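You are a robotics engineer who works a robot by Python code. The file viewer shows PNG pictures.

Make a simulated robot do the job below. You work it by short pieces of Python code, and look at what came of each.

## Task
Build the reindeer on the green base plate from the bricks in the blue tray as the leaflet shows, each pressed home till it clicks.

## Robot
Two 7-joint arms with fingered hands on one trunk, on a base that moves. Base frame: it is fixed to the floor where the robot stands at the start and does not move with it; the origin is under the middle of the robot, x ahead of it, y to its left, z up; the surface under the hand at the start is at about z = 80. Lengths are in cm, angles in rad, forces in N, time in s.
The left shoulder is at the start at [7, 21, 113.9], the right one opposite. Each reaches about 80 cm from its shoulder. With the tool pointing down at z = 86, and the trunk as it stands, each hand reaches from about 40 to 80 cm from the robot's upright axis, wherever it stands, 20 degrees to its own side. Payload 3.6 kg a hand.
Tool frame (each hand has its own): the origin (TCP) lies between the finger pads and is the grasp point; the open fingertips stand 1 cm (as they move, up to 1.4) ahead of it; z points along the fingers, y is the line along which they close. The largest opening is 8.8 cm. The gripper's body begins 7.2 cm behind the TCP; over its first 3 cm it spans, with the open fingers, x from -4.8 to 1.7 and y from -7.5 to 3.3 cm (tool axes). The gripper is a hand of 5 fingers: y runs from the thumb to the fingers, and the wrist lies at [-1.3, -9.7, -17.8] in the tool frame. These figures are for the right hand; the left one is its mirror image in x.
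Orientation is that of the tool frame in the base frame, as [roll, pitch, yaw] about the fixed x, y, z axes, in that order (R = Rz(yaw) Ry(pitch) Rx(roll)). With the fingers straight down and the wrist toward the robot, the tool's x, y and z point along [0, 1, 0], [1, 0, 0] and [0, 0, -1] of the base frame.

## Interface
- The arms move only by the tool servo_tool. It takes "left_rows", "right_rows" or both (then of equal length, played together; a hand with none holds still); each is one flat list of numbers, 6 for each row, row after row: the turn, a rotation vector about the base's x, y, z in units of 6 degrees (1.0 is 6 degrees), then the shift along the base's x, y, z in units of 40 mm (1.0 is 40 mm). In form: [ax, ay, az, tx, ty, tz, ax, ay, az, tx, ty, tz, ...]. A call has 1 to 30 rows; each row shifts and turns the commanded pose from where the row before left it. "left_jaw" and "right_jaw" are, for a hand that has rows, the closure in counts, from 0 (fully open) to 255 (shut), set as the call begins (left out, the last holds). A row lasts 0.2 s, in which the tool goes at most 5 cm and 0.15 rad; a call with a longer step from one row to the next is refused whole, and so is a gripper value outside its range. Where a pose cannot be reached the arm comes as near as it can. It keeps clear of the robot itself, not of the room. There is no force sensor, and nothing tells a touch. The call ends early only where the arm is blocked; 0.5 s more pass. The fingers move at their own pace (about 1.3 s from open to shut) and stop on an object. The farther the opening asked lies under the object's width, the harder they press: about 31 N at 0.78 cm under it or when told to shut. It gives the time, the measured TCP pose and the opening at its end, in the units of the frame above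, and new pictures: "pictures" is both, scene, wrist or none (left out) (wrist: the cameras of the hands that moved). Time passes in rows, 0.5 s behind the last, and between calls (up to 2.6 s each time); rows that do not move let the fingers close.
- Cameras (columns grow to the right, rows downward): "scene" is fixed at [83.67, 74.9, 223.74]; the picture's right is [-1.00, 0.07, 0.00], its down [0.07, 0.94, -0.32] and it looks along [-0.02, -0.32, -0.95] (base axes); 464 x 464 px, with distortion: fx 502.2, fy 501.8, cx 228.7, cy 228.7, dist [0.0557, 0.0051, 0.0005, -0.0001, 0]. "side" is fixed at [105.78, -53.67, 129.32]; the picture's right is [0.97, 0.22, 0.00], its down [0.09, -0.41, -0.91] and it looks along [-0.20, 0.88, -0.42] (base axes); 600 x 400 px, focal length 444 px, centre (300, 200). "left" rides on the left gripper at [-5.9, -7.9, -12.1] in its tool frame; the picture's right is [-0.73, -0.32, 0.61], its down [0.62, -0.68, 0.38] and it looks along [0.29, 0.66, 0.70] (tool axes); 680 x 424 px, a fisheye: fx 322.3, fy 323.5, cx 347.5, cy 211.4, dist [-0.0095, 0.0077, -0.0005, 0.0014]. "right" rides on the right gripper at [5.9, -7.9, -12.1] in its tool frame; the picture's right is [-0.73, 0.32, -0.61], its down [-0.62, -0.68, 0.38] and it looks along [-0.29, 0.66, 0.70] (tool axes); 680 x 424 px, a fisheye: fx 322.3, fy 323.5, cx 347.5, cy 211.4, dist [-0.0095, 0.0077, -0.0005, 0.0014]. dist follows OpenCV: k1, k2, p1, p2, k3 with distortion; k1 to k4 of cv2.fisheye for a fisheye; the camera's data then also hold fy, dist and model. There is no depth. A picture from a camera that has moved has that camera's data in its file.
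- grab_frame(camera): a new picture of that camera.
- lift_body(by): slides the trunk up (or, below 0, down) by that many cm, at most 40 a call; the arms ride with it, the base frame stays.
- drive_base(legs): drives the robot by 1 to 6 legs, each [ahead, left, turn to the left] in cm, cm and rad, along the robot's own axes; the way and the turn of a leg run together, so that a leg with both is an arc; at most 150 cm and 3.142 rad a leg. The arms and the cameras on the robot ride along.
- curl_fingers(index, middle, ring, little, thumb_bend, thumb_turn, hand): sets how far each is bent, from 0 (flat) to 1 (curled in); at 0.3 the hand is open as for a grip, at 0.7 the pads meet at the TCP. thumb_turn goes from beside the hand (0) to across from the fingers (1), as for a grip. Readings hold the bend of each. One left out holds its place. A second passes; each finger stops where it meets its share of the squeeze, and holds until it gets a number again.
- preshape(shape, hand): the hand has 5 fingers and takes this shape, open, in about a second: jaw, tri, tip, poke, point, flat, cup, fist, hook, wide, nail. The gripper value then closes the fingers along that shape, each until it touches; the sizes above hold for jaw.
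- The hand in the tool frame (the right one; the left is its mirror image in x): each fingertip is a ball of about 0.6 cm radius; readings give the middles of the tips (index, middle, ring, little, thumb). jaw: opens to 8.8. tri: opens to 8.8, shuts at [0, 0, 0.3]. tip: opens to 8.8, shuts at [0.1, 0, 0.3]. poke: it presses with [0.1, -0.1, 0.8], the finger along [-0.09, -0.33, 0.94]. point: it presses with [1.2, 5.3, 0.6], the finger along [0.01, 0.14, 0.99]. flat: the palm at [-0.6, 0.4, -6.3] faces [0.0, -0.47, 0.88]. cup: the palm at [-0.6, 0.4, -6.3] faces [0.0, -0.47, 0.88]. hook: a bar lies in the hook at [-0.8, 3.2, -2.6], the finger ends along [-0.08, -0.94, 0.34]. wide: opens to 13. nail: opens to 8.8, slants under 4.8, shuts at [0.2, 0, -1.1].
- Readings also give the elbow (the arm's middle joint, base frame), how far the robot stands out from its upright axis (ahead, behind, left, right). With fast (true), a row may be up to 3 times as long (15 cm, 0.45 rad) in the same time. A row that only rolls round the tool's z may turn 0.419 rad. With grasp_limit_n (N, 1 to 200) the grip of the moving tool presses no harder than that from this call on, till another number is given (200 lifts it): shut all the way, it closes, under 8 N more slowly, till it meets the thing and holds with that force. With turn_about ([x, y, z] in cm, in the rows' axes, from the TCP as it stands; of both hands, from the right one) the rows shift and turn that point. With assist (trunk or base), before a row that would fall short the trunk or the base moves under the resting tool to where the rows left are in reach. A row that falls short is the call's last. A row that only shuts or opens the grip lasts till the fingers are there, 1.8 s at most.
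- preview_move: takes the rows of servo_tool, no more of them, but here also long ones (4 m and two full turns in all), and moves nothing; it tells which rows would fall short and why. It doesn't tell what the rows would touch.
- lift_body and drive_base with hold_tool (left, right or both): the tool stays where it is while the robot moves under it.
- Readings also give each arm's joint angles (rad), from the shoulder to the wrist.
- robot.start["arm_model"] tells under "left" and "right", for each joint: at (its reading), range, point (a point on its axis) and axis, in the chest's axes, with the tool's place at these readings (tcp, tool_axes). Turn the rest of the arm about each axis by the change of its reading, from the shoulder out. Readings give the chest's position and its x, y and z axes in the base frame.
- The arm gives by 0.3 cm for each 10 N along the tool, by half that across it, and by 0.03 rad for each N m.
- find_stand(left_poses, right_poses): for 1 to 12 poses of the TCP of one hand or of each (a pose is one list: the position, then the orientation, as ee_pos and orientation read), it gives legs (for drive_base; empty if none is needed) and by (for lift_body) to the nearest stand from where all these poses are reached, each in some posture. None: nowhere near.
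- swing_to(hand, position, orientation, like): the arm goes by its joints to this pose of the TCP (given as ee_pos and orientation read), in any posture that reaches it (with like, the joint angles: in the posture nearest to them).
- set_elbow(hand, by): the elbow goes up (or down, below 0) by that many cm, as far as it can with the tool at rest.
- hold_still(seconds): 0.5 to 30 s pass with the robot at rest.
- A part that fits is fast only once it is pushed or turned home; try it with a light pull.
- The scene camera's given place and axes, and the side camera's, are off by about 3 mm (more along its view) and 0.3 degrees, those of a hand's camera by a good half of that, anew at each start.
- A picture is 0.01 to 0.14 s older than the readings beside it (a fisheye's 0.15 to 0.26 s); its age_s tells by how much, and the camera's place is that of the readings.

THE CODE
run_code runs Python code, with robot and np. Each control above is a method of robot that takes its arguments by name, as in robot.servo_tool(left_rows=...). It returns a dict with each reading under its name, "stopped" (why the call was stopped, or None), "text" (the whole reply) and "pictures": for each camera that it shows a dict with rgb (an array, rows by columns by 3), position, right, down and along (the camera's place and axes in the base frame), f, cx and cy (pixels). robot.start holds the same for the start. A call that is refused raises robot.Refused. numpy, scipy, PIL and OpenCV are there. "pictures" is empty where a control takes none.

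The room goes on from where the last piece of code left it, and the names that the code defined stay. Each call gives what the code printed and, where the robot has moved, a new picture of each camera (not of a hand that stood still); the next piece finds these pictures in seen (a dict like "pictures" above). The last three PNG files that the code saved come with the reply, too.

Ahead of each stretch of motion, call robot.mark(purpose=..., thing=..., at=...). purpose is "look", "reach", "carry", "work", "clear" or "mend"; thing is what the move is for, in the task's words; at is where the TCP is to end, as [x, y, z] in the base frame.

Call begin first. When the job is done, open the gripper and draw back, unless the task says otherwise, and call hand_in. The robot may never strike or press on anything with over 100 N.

Request:
begin()

```text
The code runs in /workdir/runs/start0.
time: 0.0
left_ee_pos: [43.67, 36.6, 108.17]
left_orientation: [-3.139, 0.001, 1.571]
left_width: 8.77
left_shape: jaw
left_bend: [0.3, 0.3, 0.3, 0.3, 0.3, 0.97]
left_fingertips: [[-0.45, 4.92, 0.23], [0.97, 4.99, 0.33], [2.34, 5.0, 0.0], [3.55, 4.81, -1.59], [-0.01, -4.95, 0.11]]
left_joint angles: [0.12, 1.627, 0.264, 2.152, 1.464, -1.325, 0.616]
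left_elbow: [9.44, 51.55, 116.48]
right_ee_pos: [56.58, -5.39, 106.46]
right_orientation: [-3.141, 0.001, 1.572]
right_width: 8.8
right_shape: jaw
right_bend: [0.3, 0.3, 0.3, 0.3, 0.3, 0.97]
right_fingertips: [[0.54, 4.9, 0.17], [-0.94, 4.98, 0.25], [-2.28, 4.96, 0.02], [-3.53, 4.76, -1.66], [-0.01, -5.0, 0.09]]
right_joint angles: [1.855, 0.499, -1.616, 1.726, -1.923, 1.408, -1.878]
right_elbow: [34.15, -33.11, 121.69]
trunk travel left (down, up): [-67.5, 26.5]
robot x, y, heading: [-0.2, -0.23, 0.006]
stands out: [63.0, 26.7, 58.4, 39.1]
chest position: [0.19, 0.15, 114.34]
chest axes: [[1.0, 0.0, -0.0025], [0.0, 1.0, -0.0011], [0.0025, 0.0011, 1.0]]
at 0 s; pictures: scene, right, left, side
```

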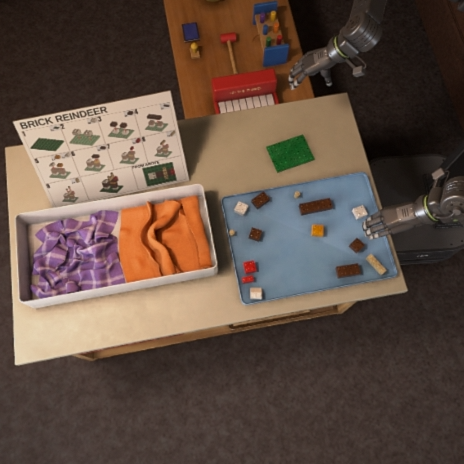

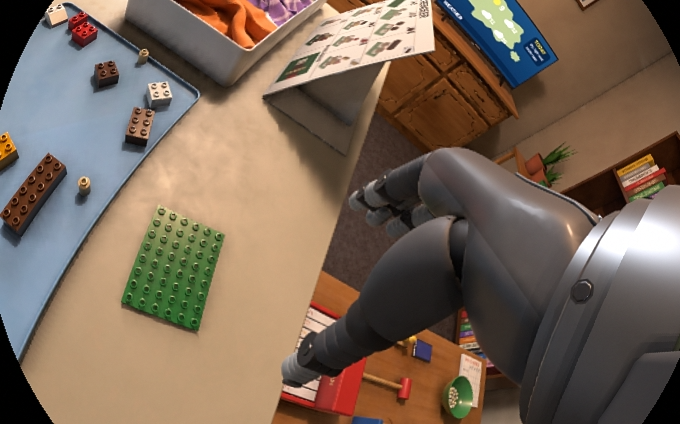

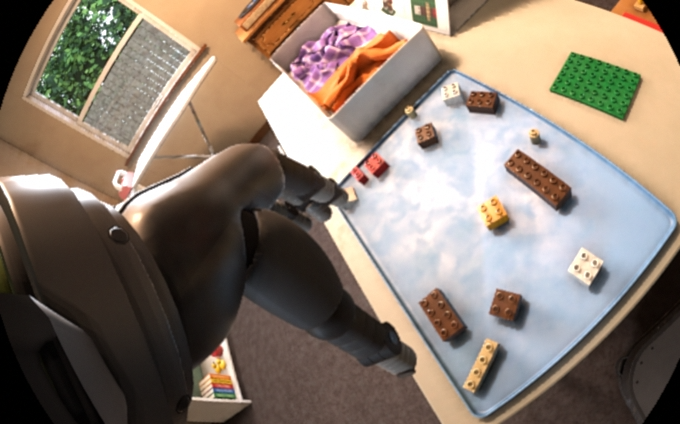

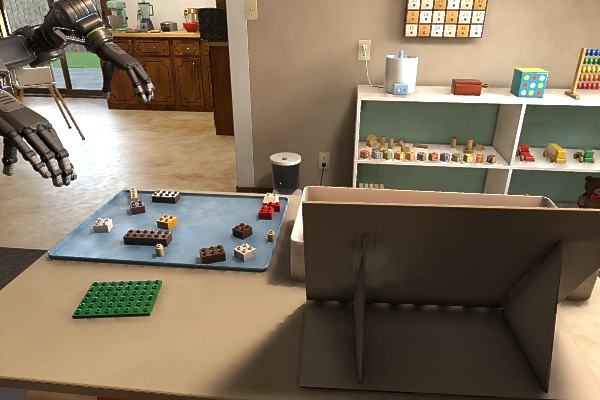

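```python
import numpy as np, cv2, os, json
from PIL import Image
st=robot.start
print(st.keys())
for k,v in st['pictures'].items():
    print(k,{a:(b if a!='rgb' else b.shape) for a,b in v.items()})
    Image.fromarray(v['rgb']).save(f'start_{k}.png')
print(json.dumps(st['arm_model'],indent=0,default=str)[:5000])
print(os.getcwd(), os.listdir('.'))
im=st['pictures']['scene']['rgb']
c=im[80:220,0:200]
Image.fromarray(c).resize((1400,980),Image.LANCZOS).save('leaf.png')
```

```text
dict_keys(['stopped', 'text', 'time', 'left_ee_pos', 'left_orientation', 'left_width', 'left_shape', 'left_bend', 'left_fingertips', 'left_joint angles', 'left_elbow', 'right_ee_pos', 'right_orientation', 'right_width', 'right_shape', 'right_bend', 'right_fingertips', 'right_joint angles', 'right_elbow', 'trunk travel left (down, up)', 'robot x, y, heading', 'stands out', 'chest position', 'chest axes', 'pictures', 'arm_model'])
scene {'position': array([ 83.67,  74.9 , 223.74]), 'right': array([-0.9976,  0.0692,  0.    ]), 'down': array([ 0.0655,  0.9441, -0.3232]), 'along': array([-0.0224, -0.3224, -0.9463]), 'f': 502.2, 'cx': 228.7, 'cy': 228.7, 'fy': 501.8, 'dist': array([ 0.0557,  0.0051,  0.0005, -0.0001,  0.    ]), 'model': 'radial', 'age_s': 0.047, 'rgb': (464, 464, 3)}
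right {'position': array([ 48.72,   0.7 , 118.47]), 'right': array([ 0.322 , -0.7264,  0.6072]), 'down': array([-0.6824, -0.6226, -0.3829]), 'along': array([ 0.6563, -0.291 , -0.6961]), 'f': 322.3, 'cx': 347.5, 'cy': 211.4, 'fy': 323.5, 'dist': array([-0.0095,  0.0077, -0.0005,  0.0014]), 'model': 'fisheye', 'age_s': 0.204, 'rgb': (424, 680, 3)}
left {'position': array([ 35.78,  30.78, 120.13]), 'right': array([-0.3214, -0.7264, -0.6075]), 'down': array([-0.6825,  0.6224, -0.3832]), 'along': array([ 0.6565,  0.2914, -0.6958]), 'f': 322.3, 'cx': 347.5, 'cy': 211.4, 'fy': 323.5, 'dist': array([-0.0095,  0.0077, -0.0005,  0.0014]), 'model': 'fisheye', 'age_s': 0.212, 'rgb': (424, 680, 3)}
side {'position': array([105.78, -53.67, 129.32]), 'right': array([0.9745, 0.2242, 0.    ]), 'down': array([ 0.0942, -0.4092, -0.9076]), 'along': array([-0.2035,  0.8844, -0.4199]), 'f': 444.4, 'cx': 300.0, 'cy': 200.0, 'age_s': 0.02, 'rgb': (400, 600, 3)}
{
"left": {
"at": [
0.12113,
1.62647,
0.26372,
2.15147,
1.46451,
-1.32523,
0.61575
],
"range": [
[
-1.15192,
2.96706
],
[
-0.40143,
2.56563
],
[
-2.56563,
2.56563
],
[
0.03491,
2.51327
],
[
-2.86234,
2.86234
],
[
-1.41372,
1.41372
],
[
-3.00197,
3.00197
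]
],
"point": [
[
6.72,
14.11,
-0.35
],
[
6.72,
20.9,
-0.35
],
[
6.66,
30.09,
0.17
],
[
9.21,
51.49,
2.48
],
[
17.92,
48.67,
5.87
],
[
33.32,
37.58,
11.51
],
[
36.65,
37.59,
7.13
]
],
"axis": [
[
0.0,
-1.0,
-0.0011
],
[
0.9924,
-0.0001,
0.1233
],
[
0.0069,
-0.9984,
-0.0564
],
[
0.3775,
0.0548,
-0.9244
],
[
-0.778,
0.5602,
-0.2845
],
[
-0.4594,
-0.816,
-0.3508
],
[
-0.6049,
-0.0017,
0.7963
]
],
"slides": [
false,
false,
false,
false,
false,
false,
false
],
"tcp": [
43.08,
36.35,
-6.24
],
"tool_axes": [
[
-0.0007,
1.0,
0.0017
],
[
1.0,
0.0007,
0.0039
],
[
0.0039,
0.0017,
-1.0
]
]
},
"right": {
"at": [
1.85581,
0.49847,
-1.61617,
1.72613,
-1.92265,
1.40918,
-1.87745
],
"range": [
[
-1.15192,
2.96706
],
[
-0.40143,
2.56563
],
[
-2.56563,
2.56563
],
[
0.03491,
2.51327
],
[
-2.86234,
2.86234
],
[
-1.41372,
1.41372
],
[
-3.00197,
3.00197
]
],
"point": [
[
6.72,
-14.36,
-0.38
],
[
6.72,
-21.16,
-0.39
],
[
14.47,
-25.56,
1.89
],
[
33.93,
-33.28,
7.5
],
[
39.68,
-25.49,
8.76
],
[
46.31,
-6.86,
9.81
],
[
49.64,
-6.85,
5.43
]
],
"axis": [
[
0.0,
-1.0,
-0.0011
],
[
0.2836,
0.0011,
-0.959
],
[
0.8423,
-0.4783,
0.2485
],
[
-0.2625,
0.0388,
0.9642
],
[
0.3348,
0.9408,
0.0533
],
[
-0.7592,
0.3028,
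-0.5762
],
[
0.6048,
0.001,
-0.7963
]
],
"slides": [
false,
false,
false,
false,
false,
false,
false
],
"tcp": [
56.07,
-5.58,
-7.93
],
"tool_axes": [
[
0.0002,
1.0,
0.0014
],
[
1.0,
-0.0002,
0.0038
],
[
0.0038,
0.0014,
-1.0
]
]
}
}
/workdir/runs/start0 ['start_scene.png', 'start_side.png', 'now.json', '.link', '.new', '.mark', '.shown', 'start_right.png', 'printed.txt', 'start_left.png', 'pics']
at 0 s; pictures: start_left.png, start_side.png, leaf.png
```

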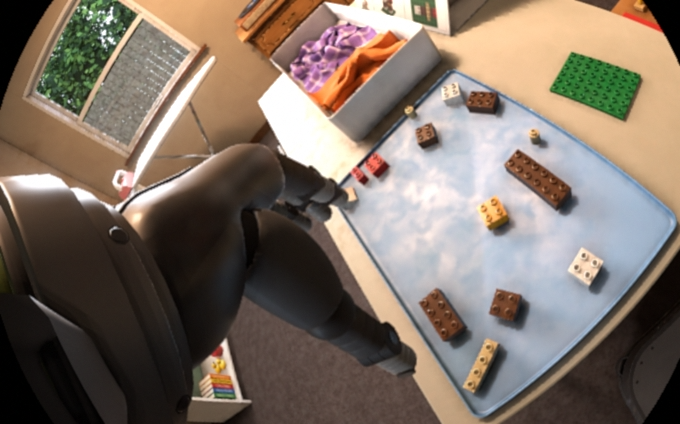

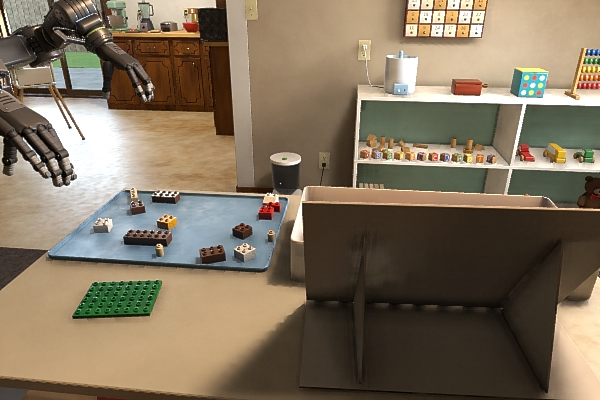

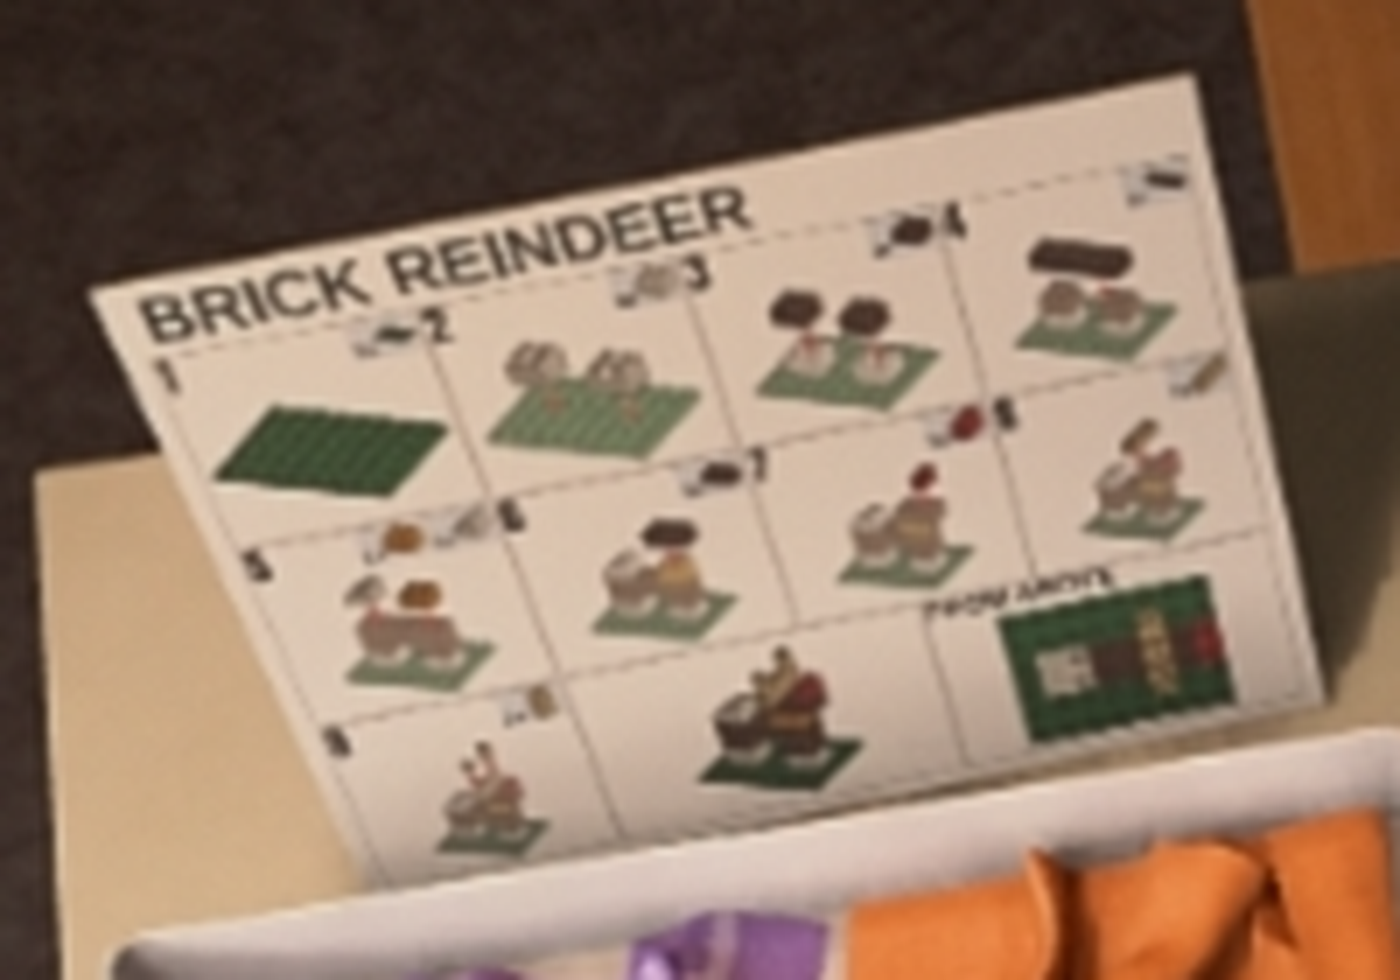

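```python
lib = r'''
import numpy as np, cv2
from PIL import Image, ImageDraw
from scipy.spatial.transform import Rotation as Rot
def camR(c): return np.array([c['right'],c['down'],c['along']],float)
def proj(c,P):
    P=np.atleast_2d(np.asarray(P,float))
    q=(P-np.asarray(c['position']))@camR(c).T
    fx=c['f']; fy=c.get('fy',fx); m=c.get('model',None)
    if m=='fisheye':
        r=np.hypot(q[:,0],q[:,1]); th=np.arctan2(r,q[:,2]); k=c['dist']
        td=th*(1+k[0]*th**2+k[1]*th**4+k[2]*th**6+k[3]*th**8)
        s=td/np.maximum(r,1e-9); x=q[:,0]*s; y=q[:,1]*s
    else:
        x=q[:,0]/q[:,2]; y=q[:,1]/q[:,2]
        if m=='radial':
            k1,k2,p1,p2,k3=c['dist']; r2=x*x+y*y; f=1+k1*r2+k2*r2*r2+k3*r2**3
            x,y=x*f+2*p1*x*y+p2*(r2+2*x*x), y*f+p1*(r2+2*y*y)+2*p2*x*y
    return np.stack([fx*x+c['cx'],fy*y+c['cy']],1)
def rays(c,uv):
    uv=np.atleast_2d(np.asarray(uv,float)); fx=c['f']; fy=c.get('fy',fx); m=c.get('model',None)
    x=(uv[:,0]-c['cx'])/fx; y=(uv[:,1]-c['cy'])/fy
    if m=='fisheye':
        td=np.hypot(x,y); k=c['dist']; th=td.copy()
        for _ in range(20): th=td/(1+k[0]*th**2+k[1]*th**4+k[2]*th**6+k[3]*th**8)
        s=np.sin(th)/np.maximum(td,1e-9); d=np.stack([x*s,y*s,np.cos(th)],1)
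    else:
        if m=='radial':
            k1,k2,p1,p2,k3=c['dist']; x0,y0=x.copy(),y.copy()
            for _ in range(20):
                r2=x*x+y*y; f=1+k1*r2+k2*r2*r2+k3*r2**3
                x,y=(x0-2*p1*x*y-p2*(r2+2*x*x))/f,(y0-p1*(r2+2*y*y)-2*p2*x*y)/f
        d=np.stack([x,y,np.ones_like(x)],1)
    d=d@np.linalg.inv(camR(c)).T
    return d/np.linalg.norm(d,axis=1,keepdims=True)
def onz(c,uv,z):
    d=rays(c,uv); p=np.asarray(c['position']); t=(z-p[2])/d[:,2]
    return p+d*t[:,None]
def tri(obs):
    A=np.zeros((3,3)); b=np.zeros(3); L=[]
    for c,uv in obs:
        d=rays(c,uv)[0]; M=np.eye(3)-np.outer(d,d); A+=M; b+=M@np.asarray(c['position']); L.append((M,np.asarray(c['position'])))
    X=np.linalg.solve(A,b)
    return X,[round(float(np.linalg.norm(M@(X-p))),2) for M,p in L]
def crop(im,x0,y0,x1,y1,s,name=None,grid=0,interp=cv2.INTER_CUBIC):
    if isinstance(im,dict): im=im['rgb']
    o=cv2.resize(np.ascontiguousarray(im[y0:y1,x0:x1]),None,fx=s,fy=s,interpolation=interp)
    o=np.clip(o,0,255).astype(np.uint8)
    if grid:
        for x in range((x0//grid+1)*grid,x1,grid):
            X=int((x-x0+0.5)*s); cv2.line(o,(X,0),(X,10),(255,255,0),1); cv2.putText(o,str(x),(X-12,22),0,0.4,(255,255,0),1)
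        for y in range((y0//grid+1)*grid,y1,grid):
            Y=int((y-y0+0.5)*s); cv2.line(o,(0,Y),(10,Y),(255,255,0),1); cv2.putText(o,str(y),(12,Y+4),0,0.4,(255,255,0),1)
    if name: Image.fromarray(o).save(name)
    return o
def warp(c,O,U,V,w,h,ppc,im=None):
    # plane picture: pixel (i,j) -> O+U*i/ppc+V*j/ppc
    ii,jj=np.meshgrid(np.arange(int(w*ppc)),np.arange(int(h*ppc)))
    P=np.asarray(O,float)+ii.reshape(-1,1)/ppc*np.asarray(U,float)+jj.reshape(-1,1)/ppc*np.asarray(V,float)
    uv=proj(c,P).astype(np.float32)
    src=c['rgb'] if im is None else im
    o=cv2.remap(src,uv[:,0].reshape(ii.shape),uv[:,1].reshape(ii.shape),cv2.INTER_CUBIC)
    return np.clip(o,0,255).astype(np.uint8)
def save(im,name): Image.fromarray(np.clip(im,0,255).astype(np.uint8)).save(name)
'''
open('lib.py','w').write(lib); exec(lib)
S0=st['pictures']
def avg(cam,n=8):
    fr=[robot.grab_frame(camera=cam) for _ in range(n)]
    cs=[f['pictures'][cam] for f in fr]
    c=dict(cs[-1]); c['rgb']=np.mean([x['rgb'].astype(np.float32) for x in cs],0)
    return c, fr[-1]
r=robot.grab_frame(camera='scene'); print(r.keys()); print(r['text'])
crop(S0['left'],320,40,680,424,3.5,'a.png',20)
crop(S0['right'],0,0,450,350,3,'b.png',20)
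crop(S0['side'],30,170,310,330,5,'c.png',20)
```

```text
dict_keys(['stopped', 'text', 'taken', 'pictures'])
taken
at 0 s; pictures: a.png, b.png, c.png
```

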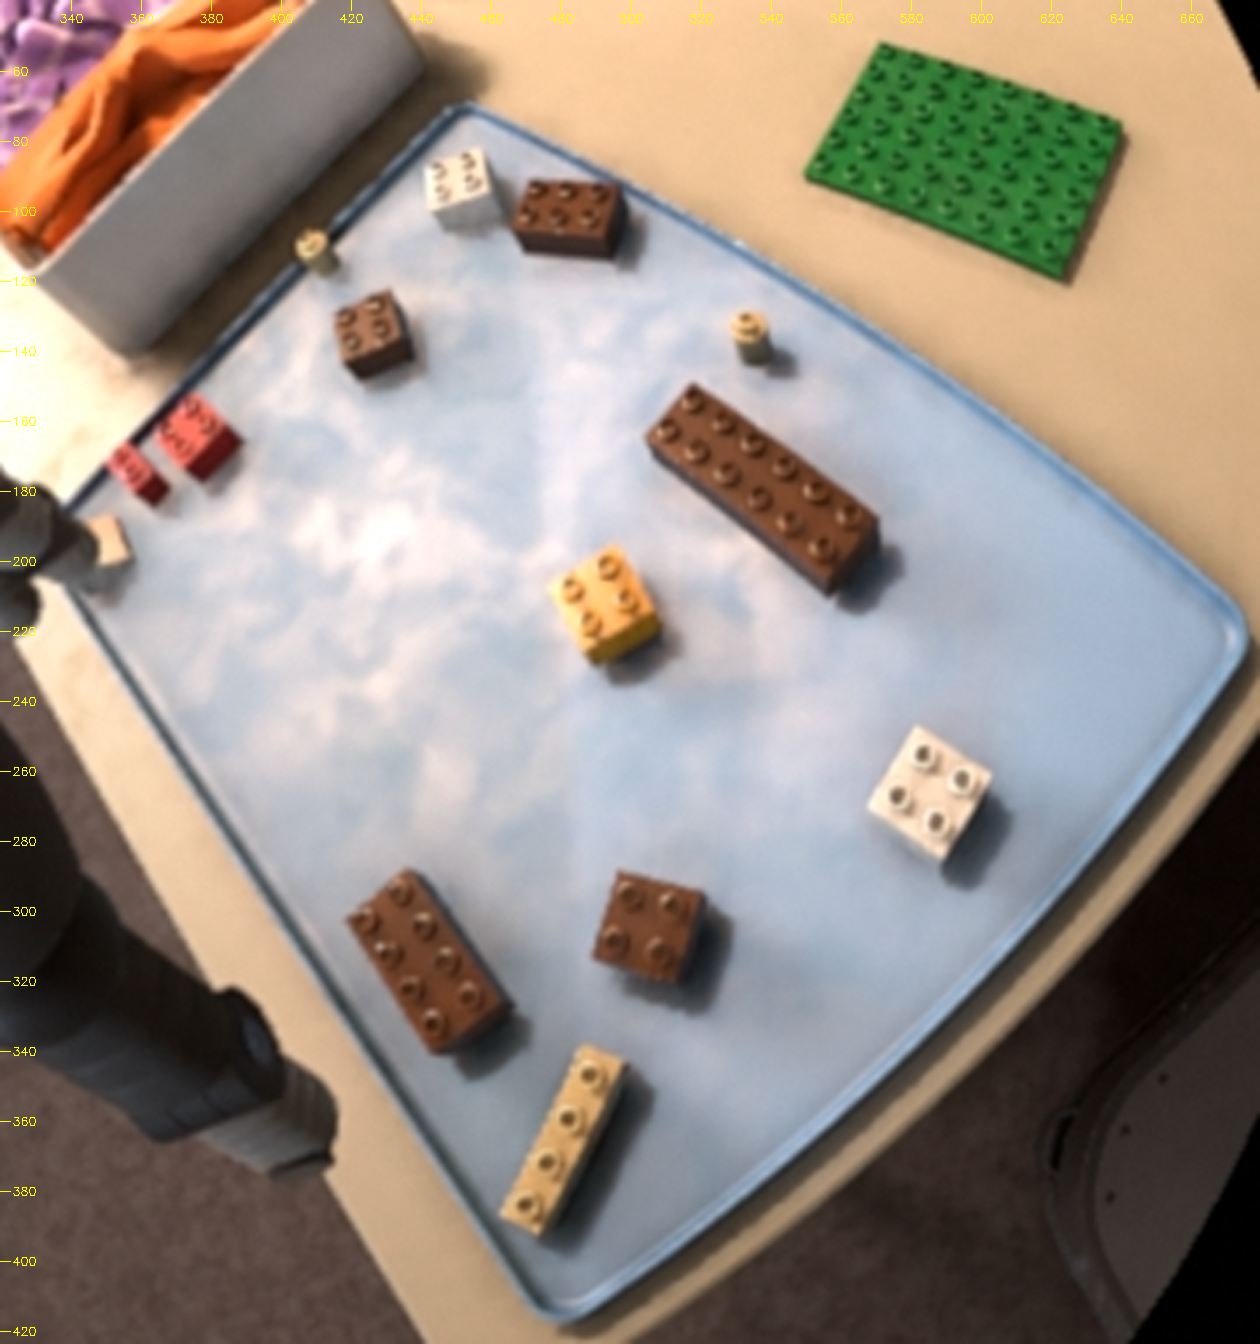

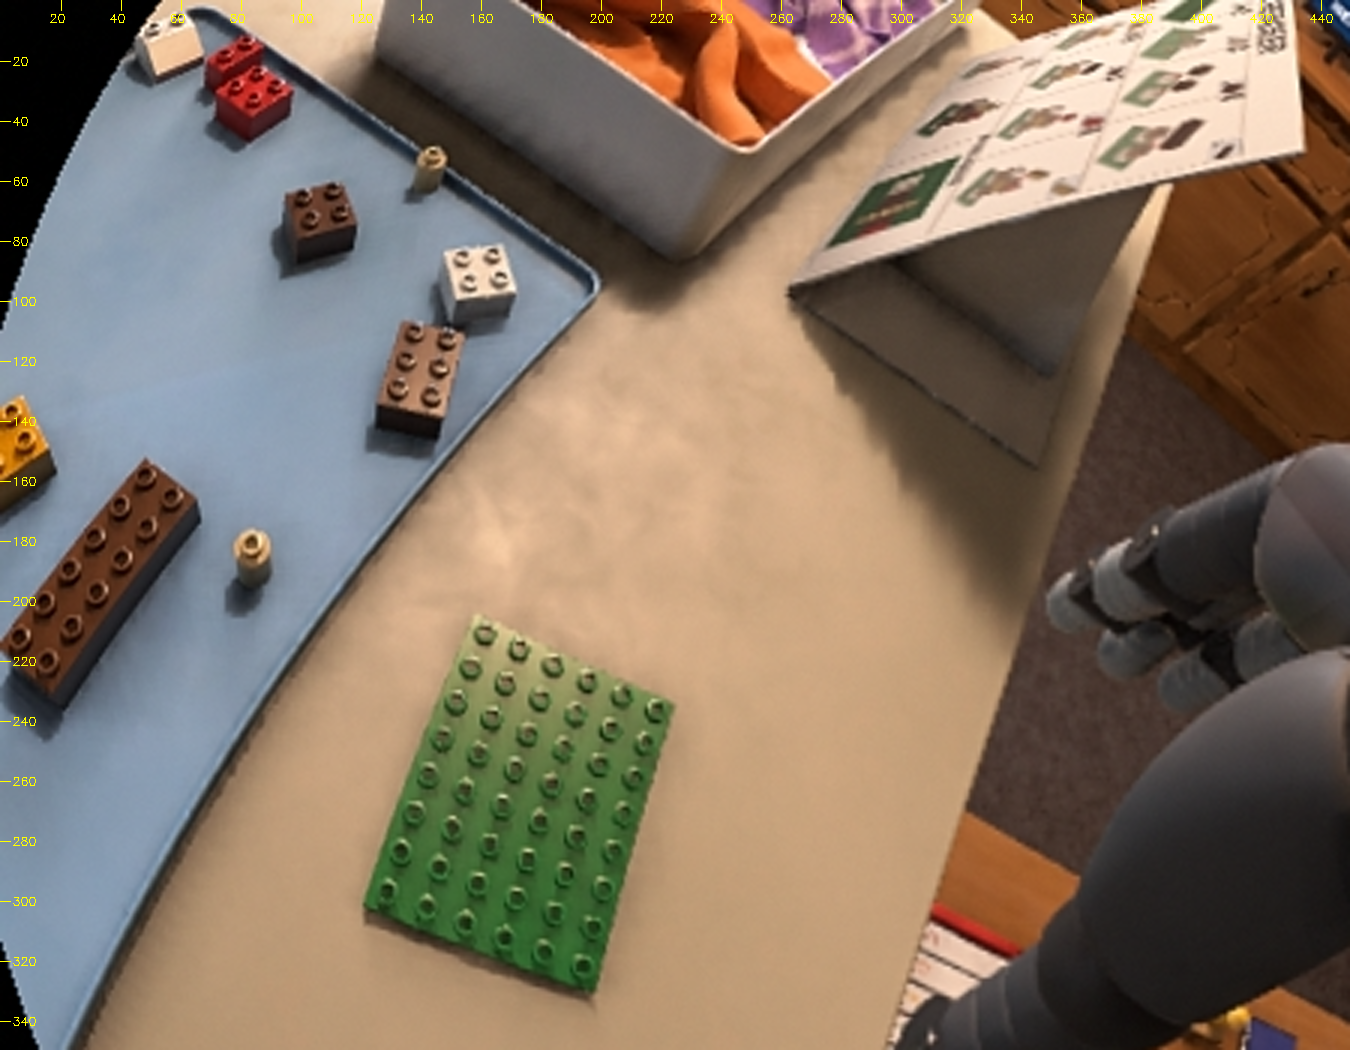

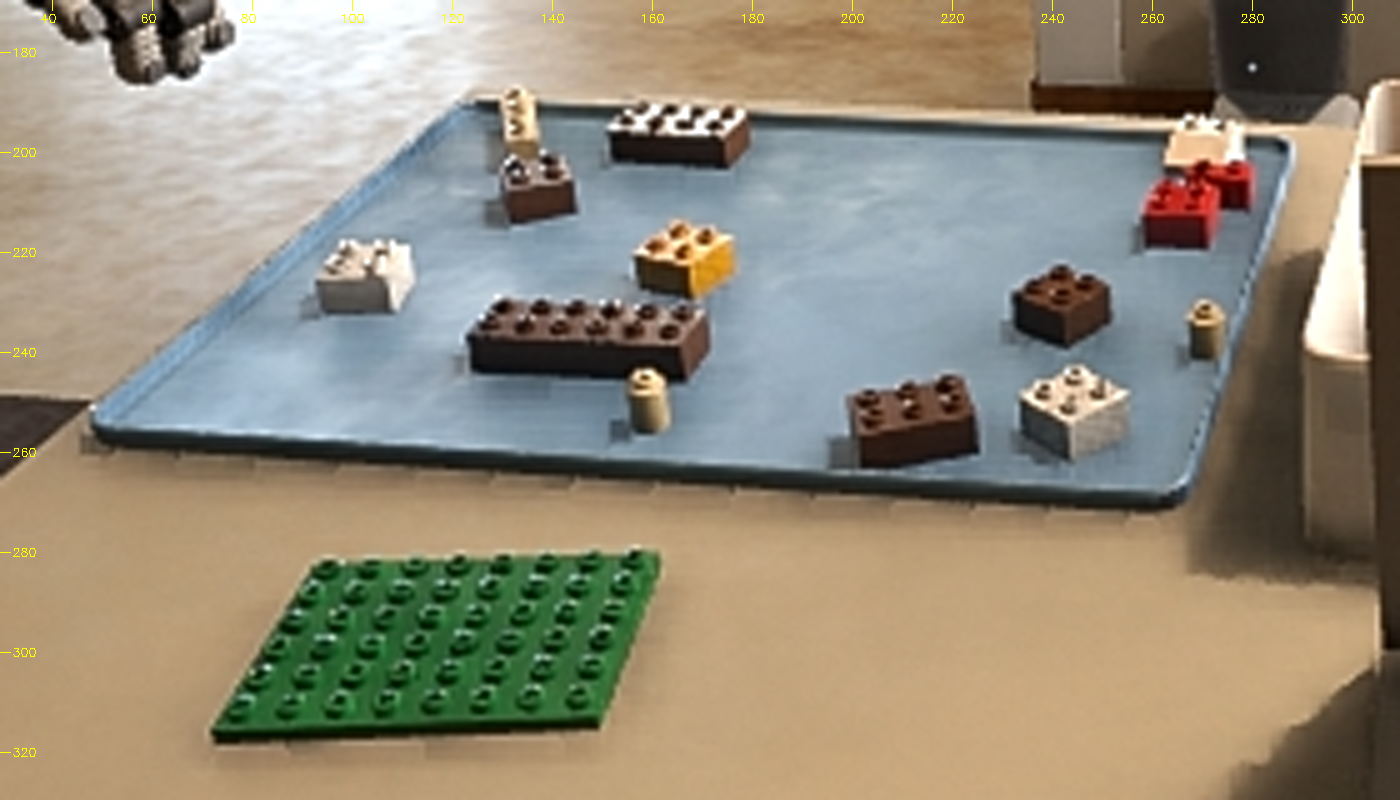

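```python
sc,_=avg('scene',12); sd,_=avg('side',8); rc,_=avg('right',8); lc,_=avg('left',8)
print(np.abs(sc['rgb']-S0['scene']['rgb']).mean())
crop(sc,205,120,415,315,6,'a.png',10)
crop(sc,0,80,200,220,7,'b.png',10)
crop(rc,250,0,450,120,7,'c.png',10)
```

```text
0.63758594
at 0 s; pictures: a.png, b.png, c.png
```

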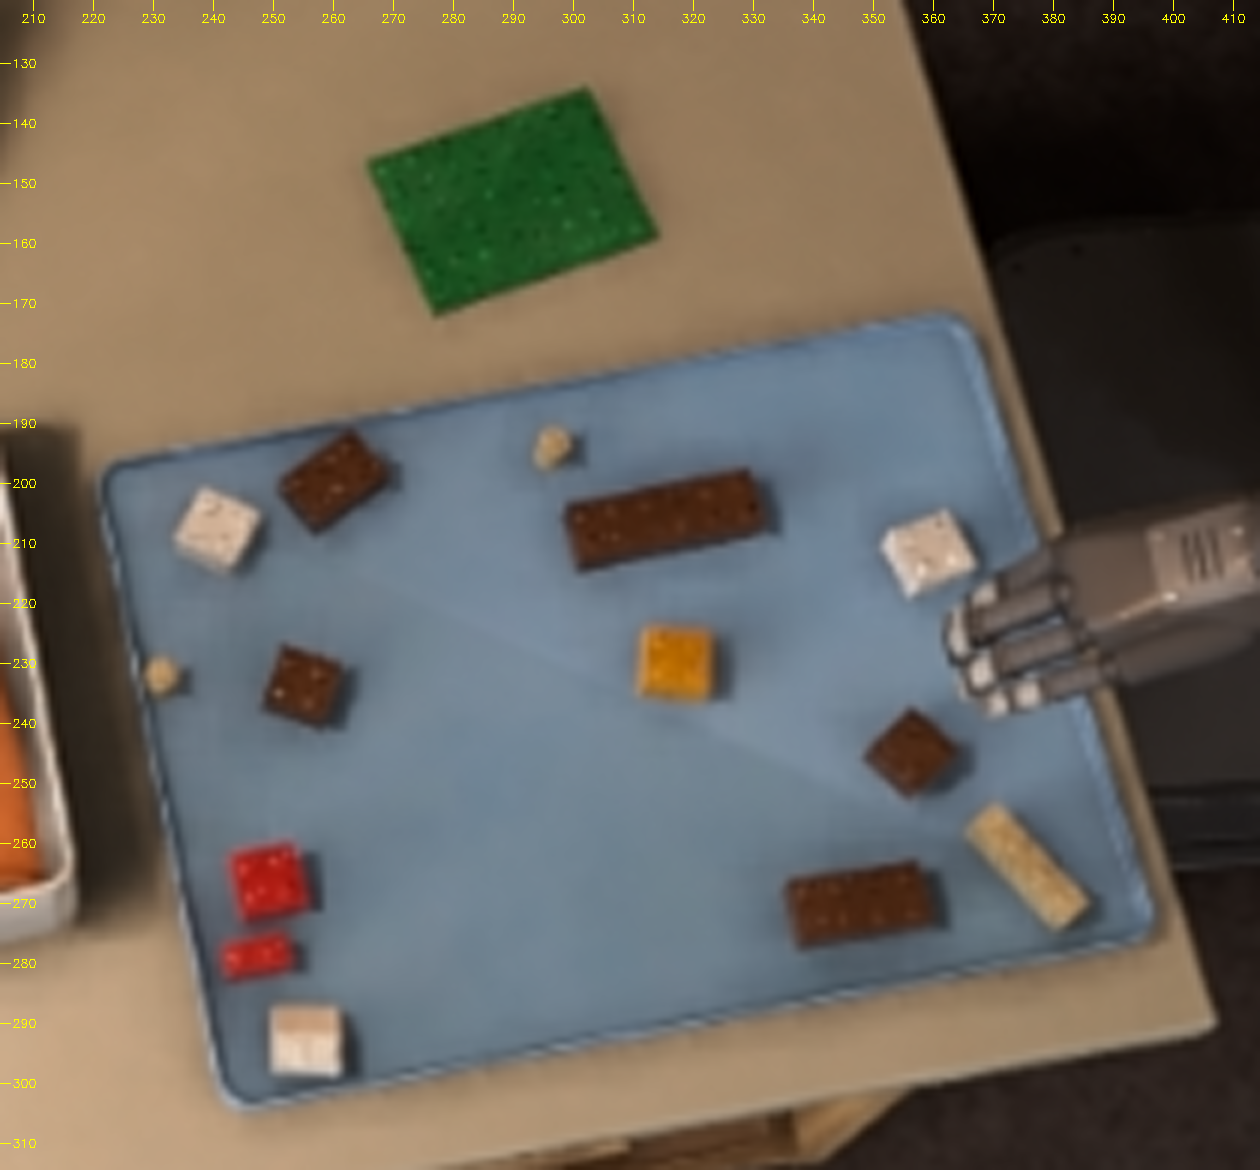

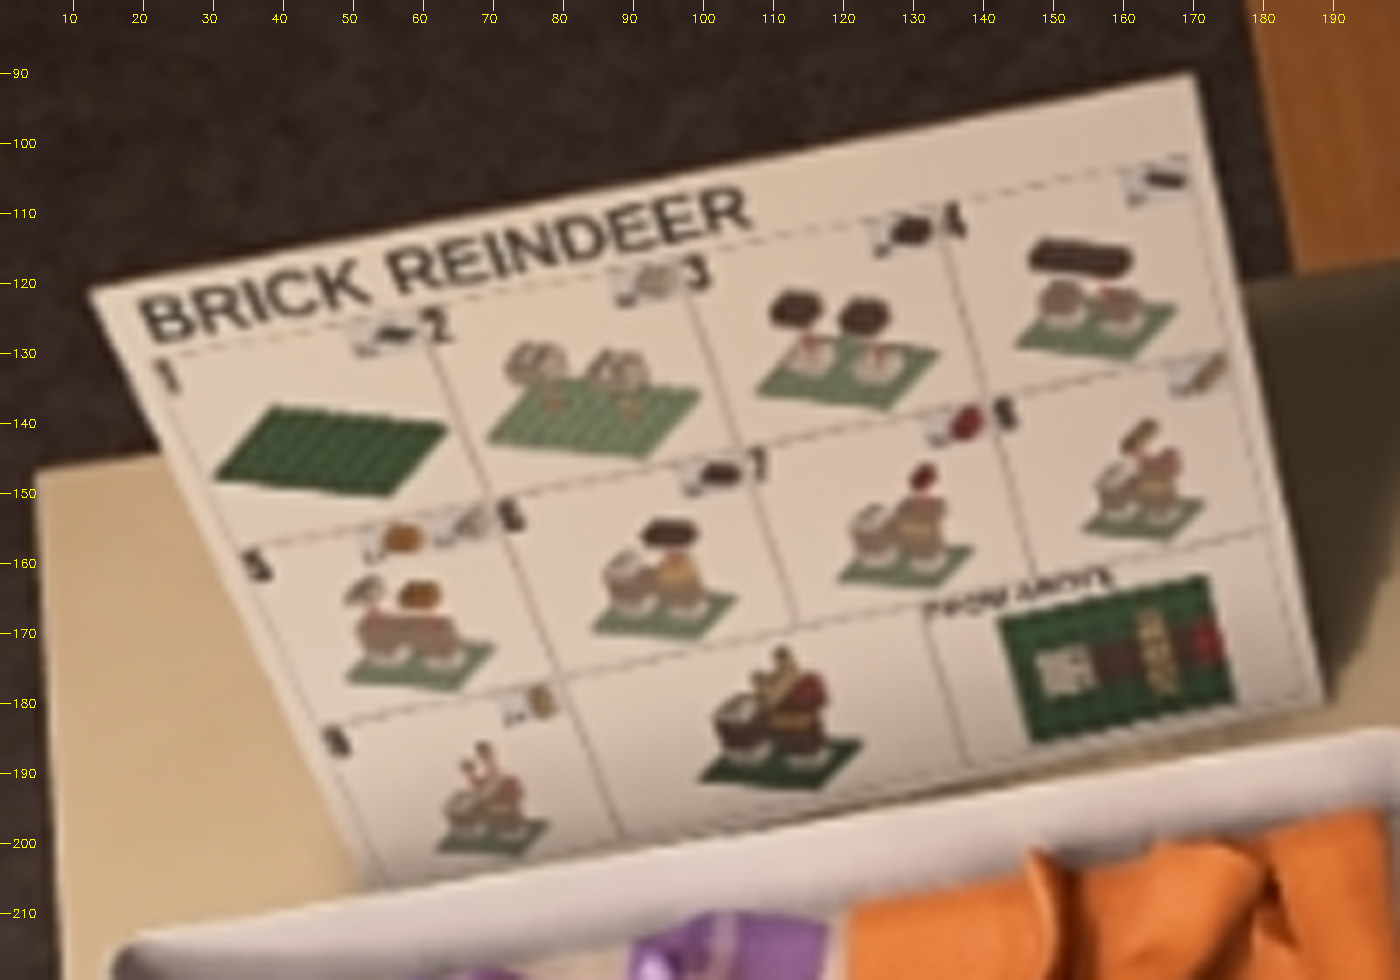

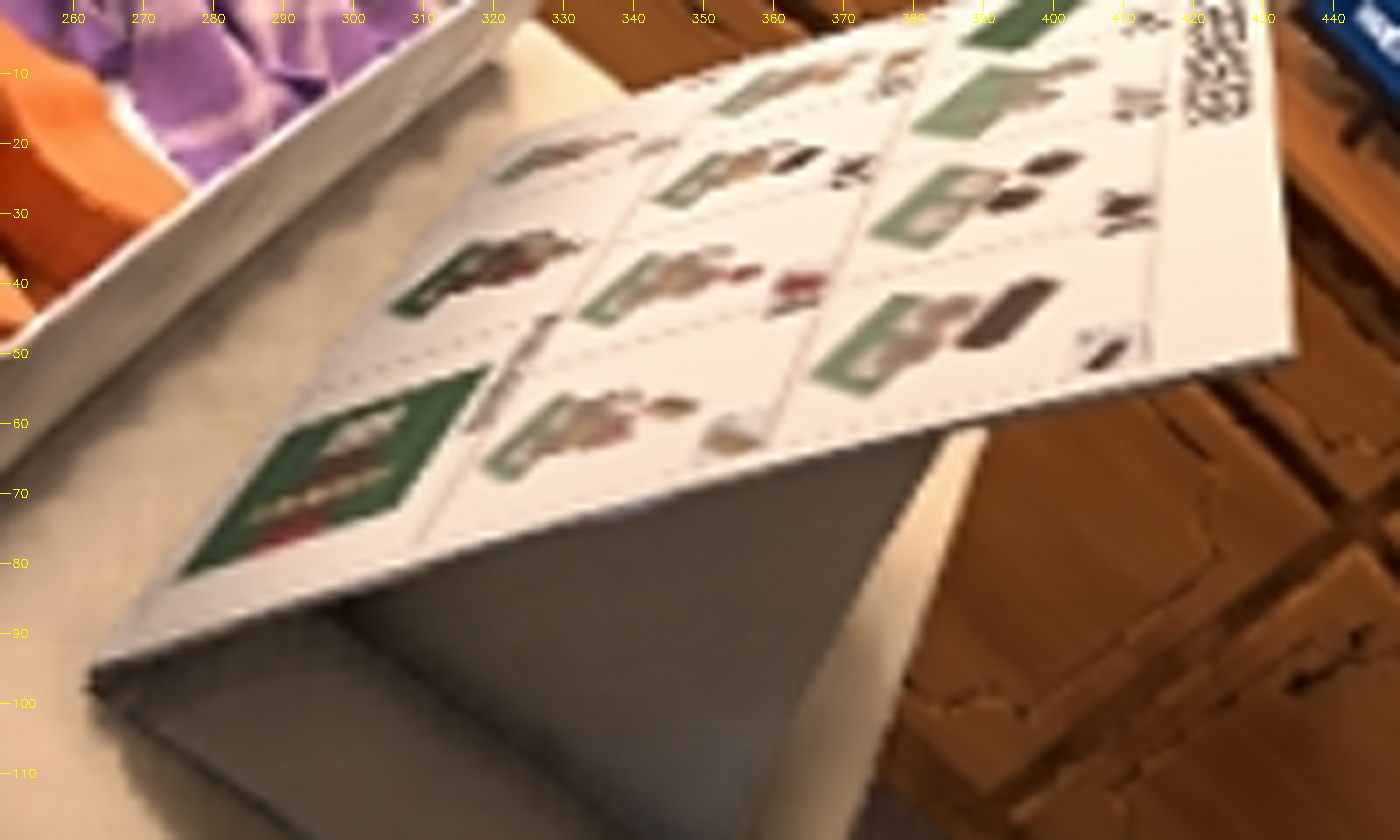

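```python
def px(x0,y0,s,X,Y): return (x0+X/s-0.5,y0+Y/s-0.5)
# plate corners: far-left(+x,+y), far-right(+x,-y), near-right, near-left
pl={'FL':[(sc,px(205,120,6,436,317)),(rc,px(0,0,3,474,612)),(lc,px(320,40,3.5,805,176)),(sd,px(30,170,5,660,552))],
'FR':[(sc,px(205,120,6,367,161)),(rc,px(0,0,3,675,706)),(lc,px(320,40,3.5,881,41)),(sd,px(30,170,5,600,715))],
'NR':[(sc,px(205,120,6,589,87)),(rc,px(0,0,3,595,990)),(lc,px(320,40,3.5,1123,122)),(sd,px(30,170,5,212,731))],
'NL':[(sc,px(205,120,6,660,237)),(rc,px(0,0,3,364,906)),(lc,px(320,40,3.5,1066,277)),(sd,px(30,170,5,316,563))]}
PC={}
for k,o in pl.items():
    PC[k],e=tri(o); print(k,PC[k].round(2),e)
print(np.linalg.norm(PC['FL']-PC['NL']),np.linalg.norm(PC['FL']-PC['FR']))
TR,e=tri([(sc,px(0,80,7,1195,73)),(rc,px(250,0,7,1297,350)),(sd,(302,202))]);print(TR,e)
BR,e=tri([(sc,px(0,80,7,1327,700)),(rc,px(250,0,7,92,668)),(sd,(306,299))]);print(BR,e)
TL=onz(sc,px(0,80,7,88,290),TR[2])[0];print(TL)
U=(TR-TL);W=np.linalg.norm(U);U/=W;V=BR-TR;H=np.linalg.norm(V);V/=H;print(W,H,U@V)
LF=(TL,U,V,W,H)
save(warp(sc,TL,U,V,W,H,36),'a.png')
save(warp(rc,TL,U,V,W,H,36),'b.png')
```

```text
FL [64.47  8.41 80.58] [0.63, 0.34, 0.28, 0.25]
FR [67.2  -0.78 80.65] [0.58, 0.32, 0.33, 0.33]
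NR [55.08 -4.32 80.64] [0.69, 0.33, 0.45, 0.22]
NL [52.32  4.71 80.61] [0.64, 0.38, 0.27, 0.29]
12.705327827518948 9.583074913533205
[ 94.50320549  -5.79990124 106.4669797 ] [0.55, 0.16, 0.52]
[92.06072058  8.94305692 80.50941831] [0.59, 0.27, 0.42]
[135.58953779   1.1262416  106.4669797 ]
41.66603119918467 29.951887103276402 -0.001409551839667126
at 0 s; pictures: a.png, b.png
```

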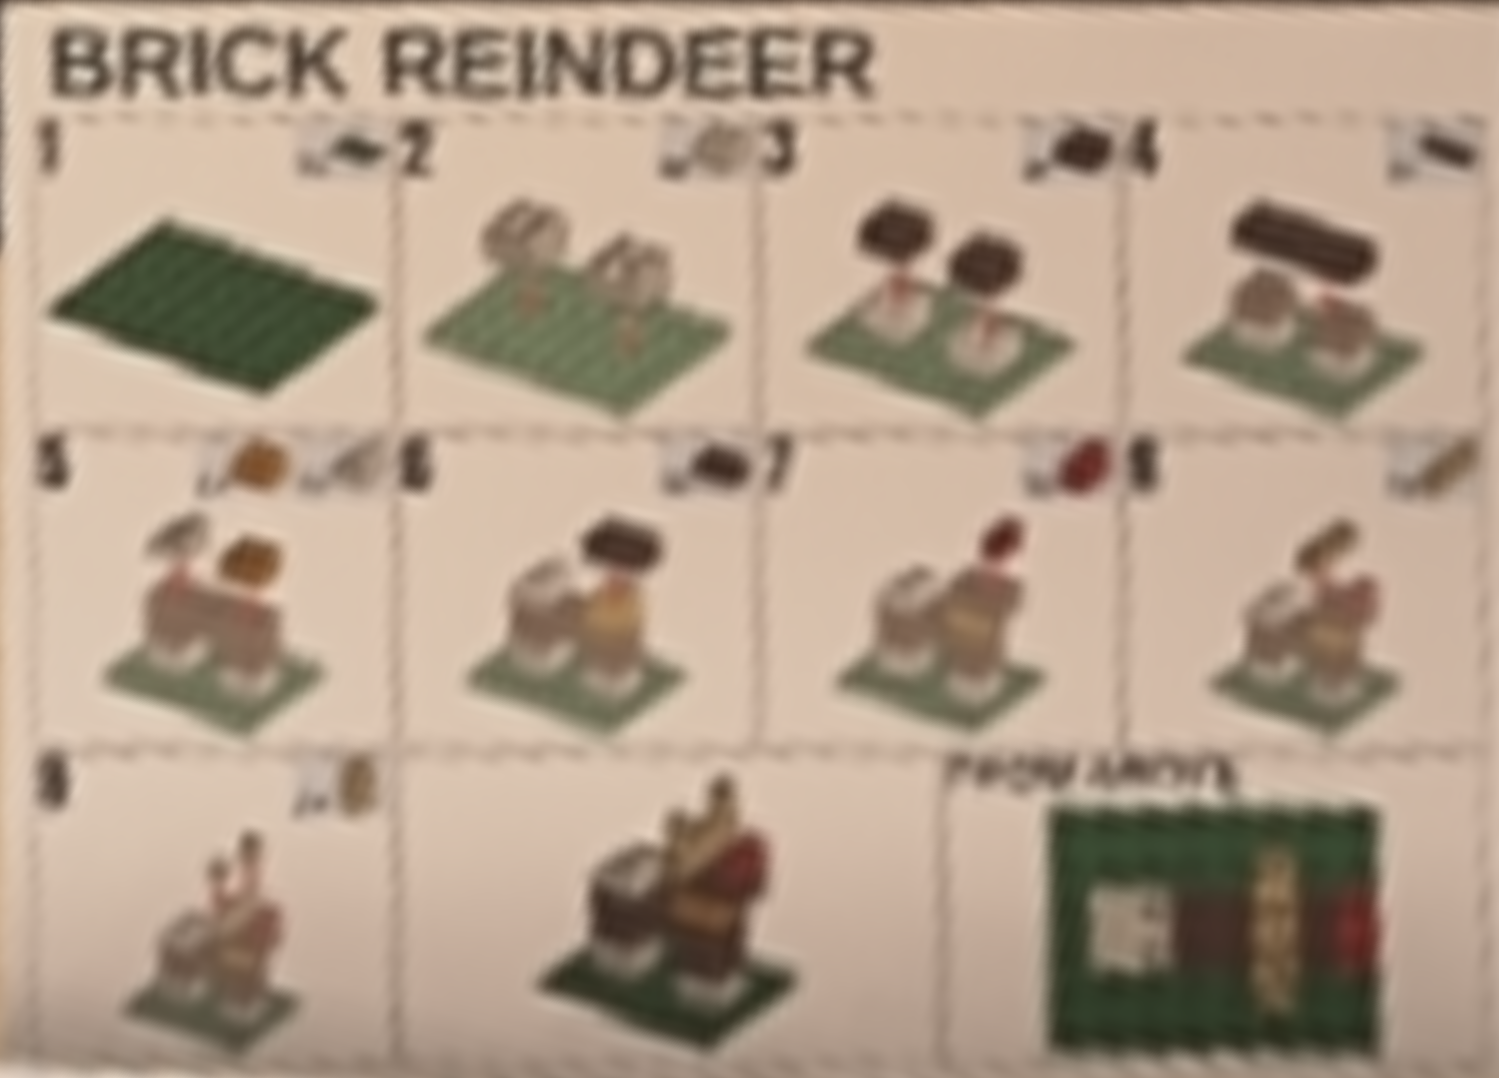

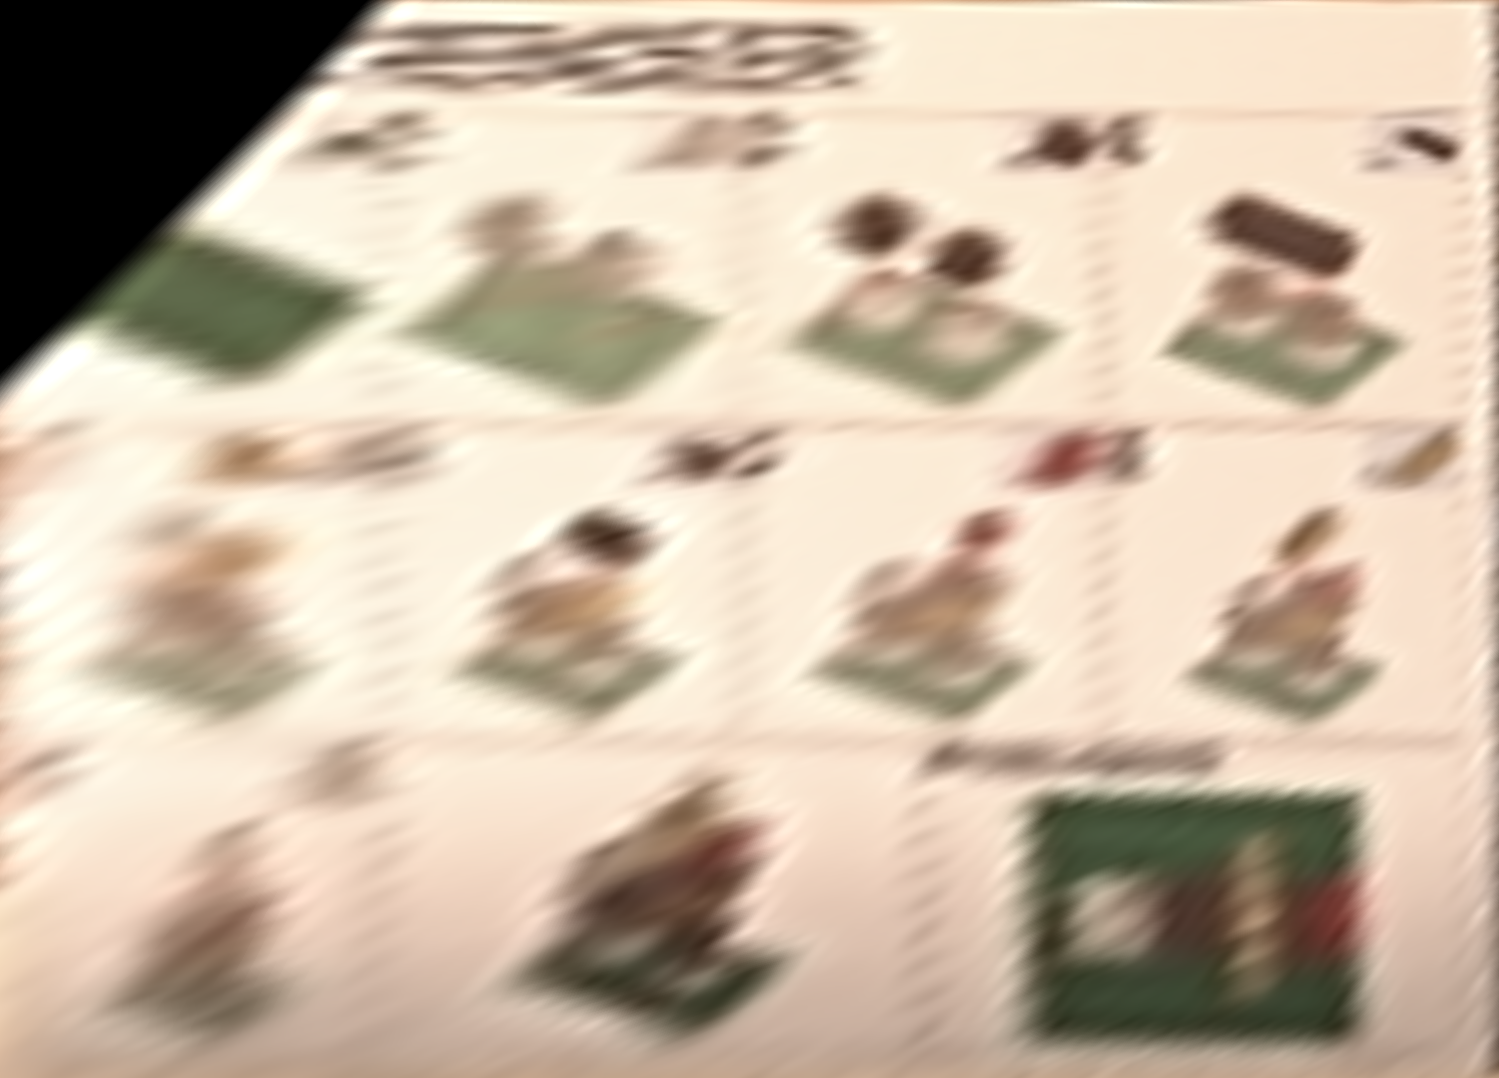

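```python
def top(c,z,x0,x1,y0,y1,ppc,grid=5):
    # up = +x, left = +y
    o=warp(c,[x1,y1,z],[0,-1,0],[-1,0,0],y1-y0,x1-x0,ppc)
    o=np.ascontiguousarray(o)
    if grid:
        for x in np.arange(np.ceil(x0/grid)*grid,x1,grid):
            Y=int((x1-x)*ppc); cv2.line(o,(0,Y),(8,Y),(255,255,0),1); cv2.putText(o,'%g'%x,(10,Y+4),0,0.45,(255,255,0),1)
        for y in np.arange(np.ceil(y0/grid)*grid,y1,grid):
            X=int((y1-y)*ppc); cv2.line(o,(X,0),(X,8),(255,255,0),1); cv2.putText(o,'%g'%y,(X-8,22),0,0.45,(255,255,0),1)
    return o
save(top(sc,82.4,30,95,-15,58,18),'a.png')
save(top(lc,82.4,30,95,-15,58,18),'b.png')
save(warp(lc,TL+U*20+V*15,U,V,22,15,50),'c.png')
```

```text
at 0 s; pictures: a.png, b.png, c.png
```

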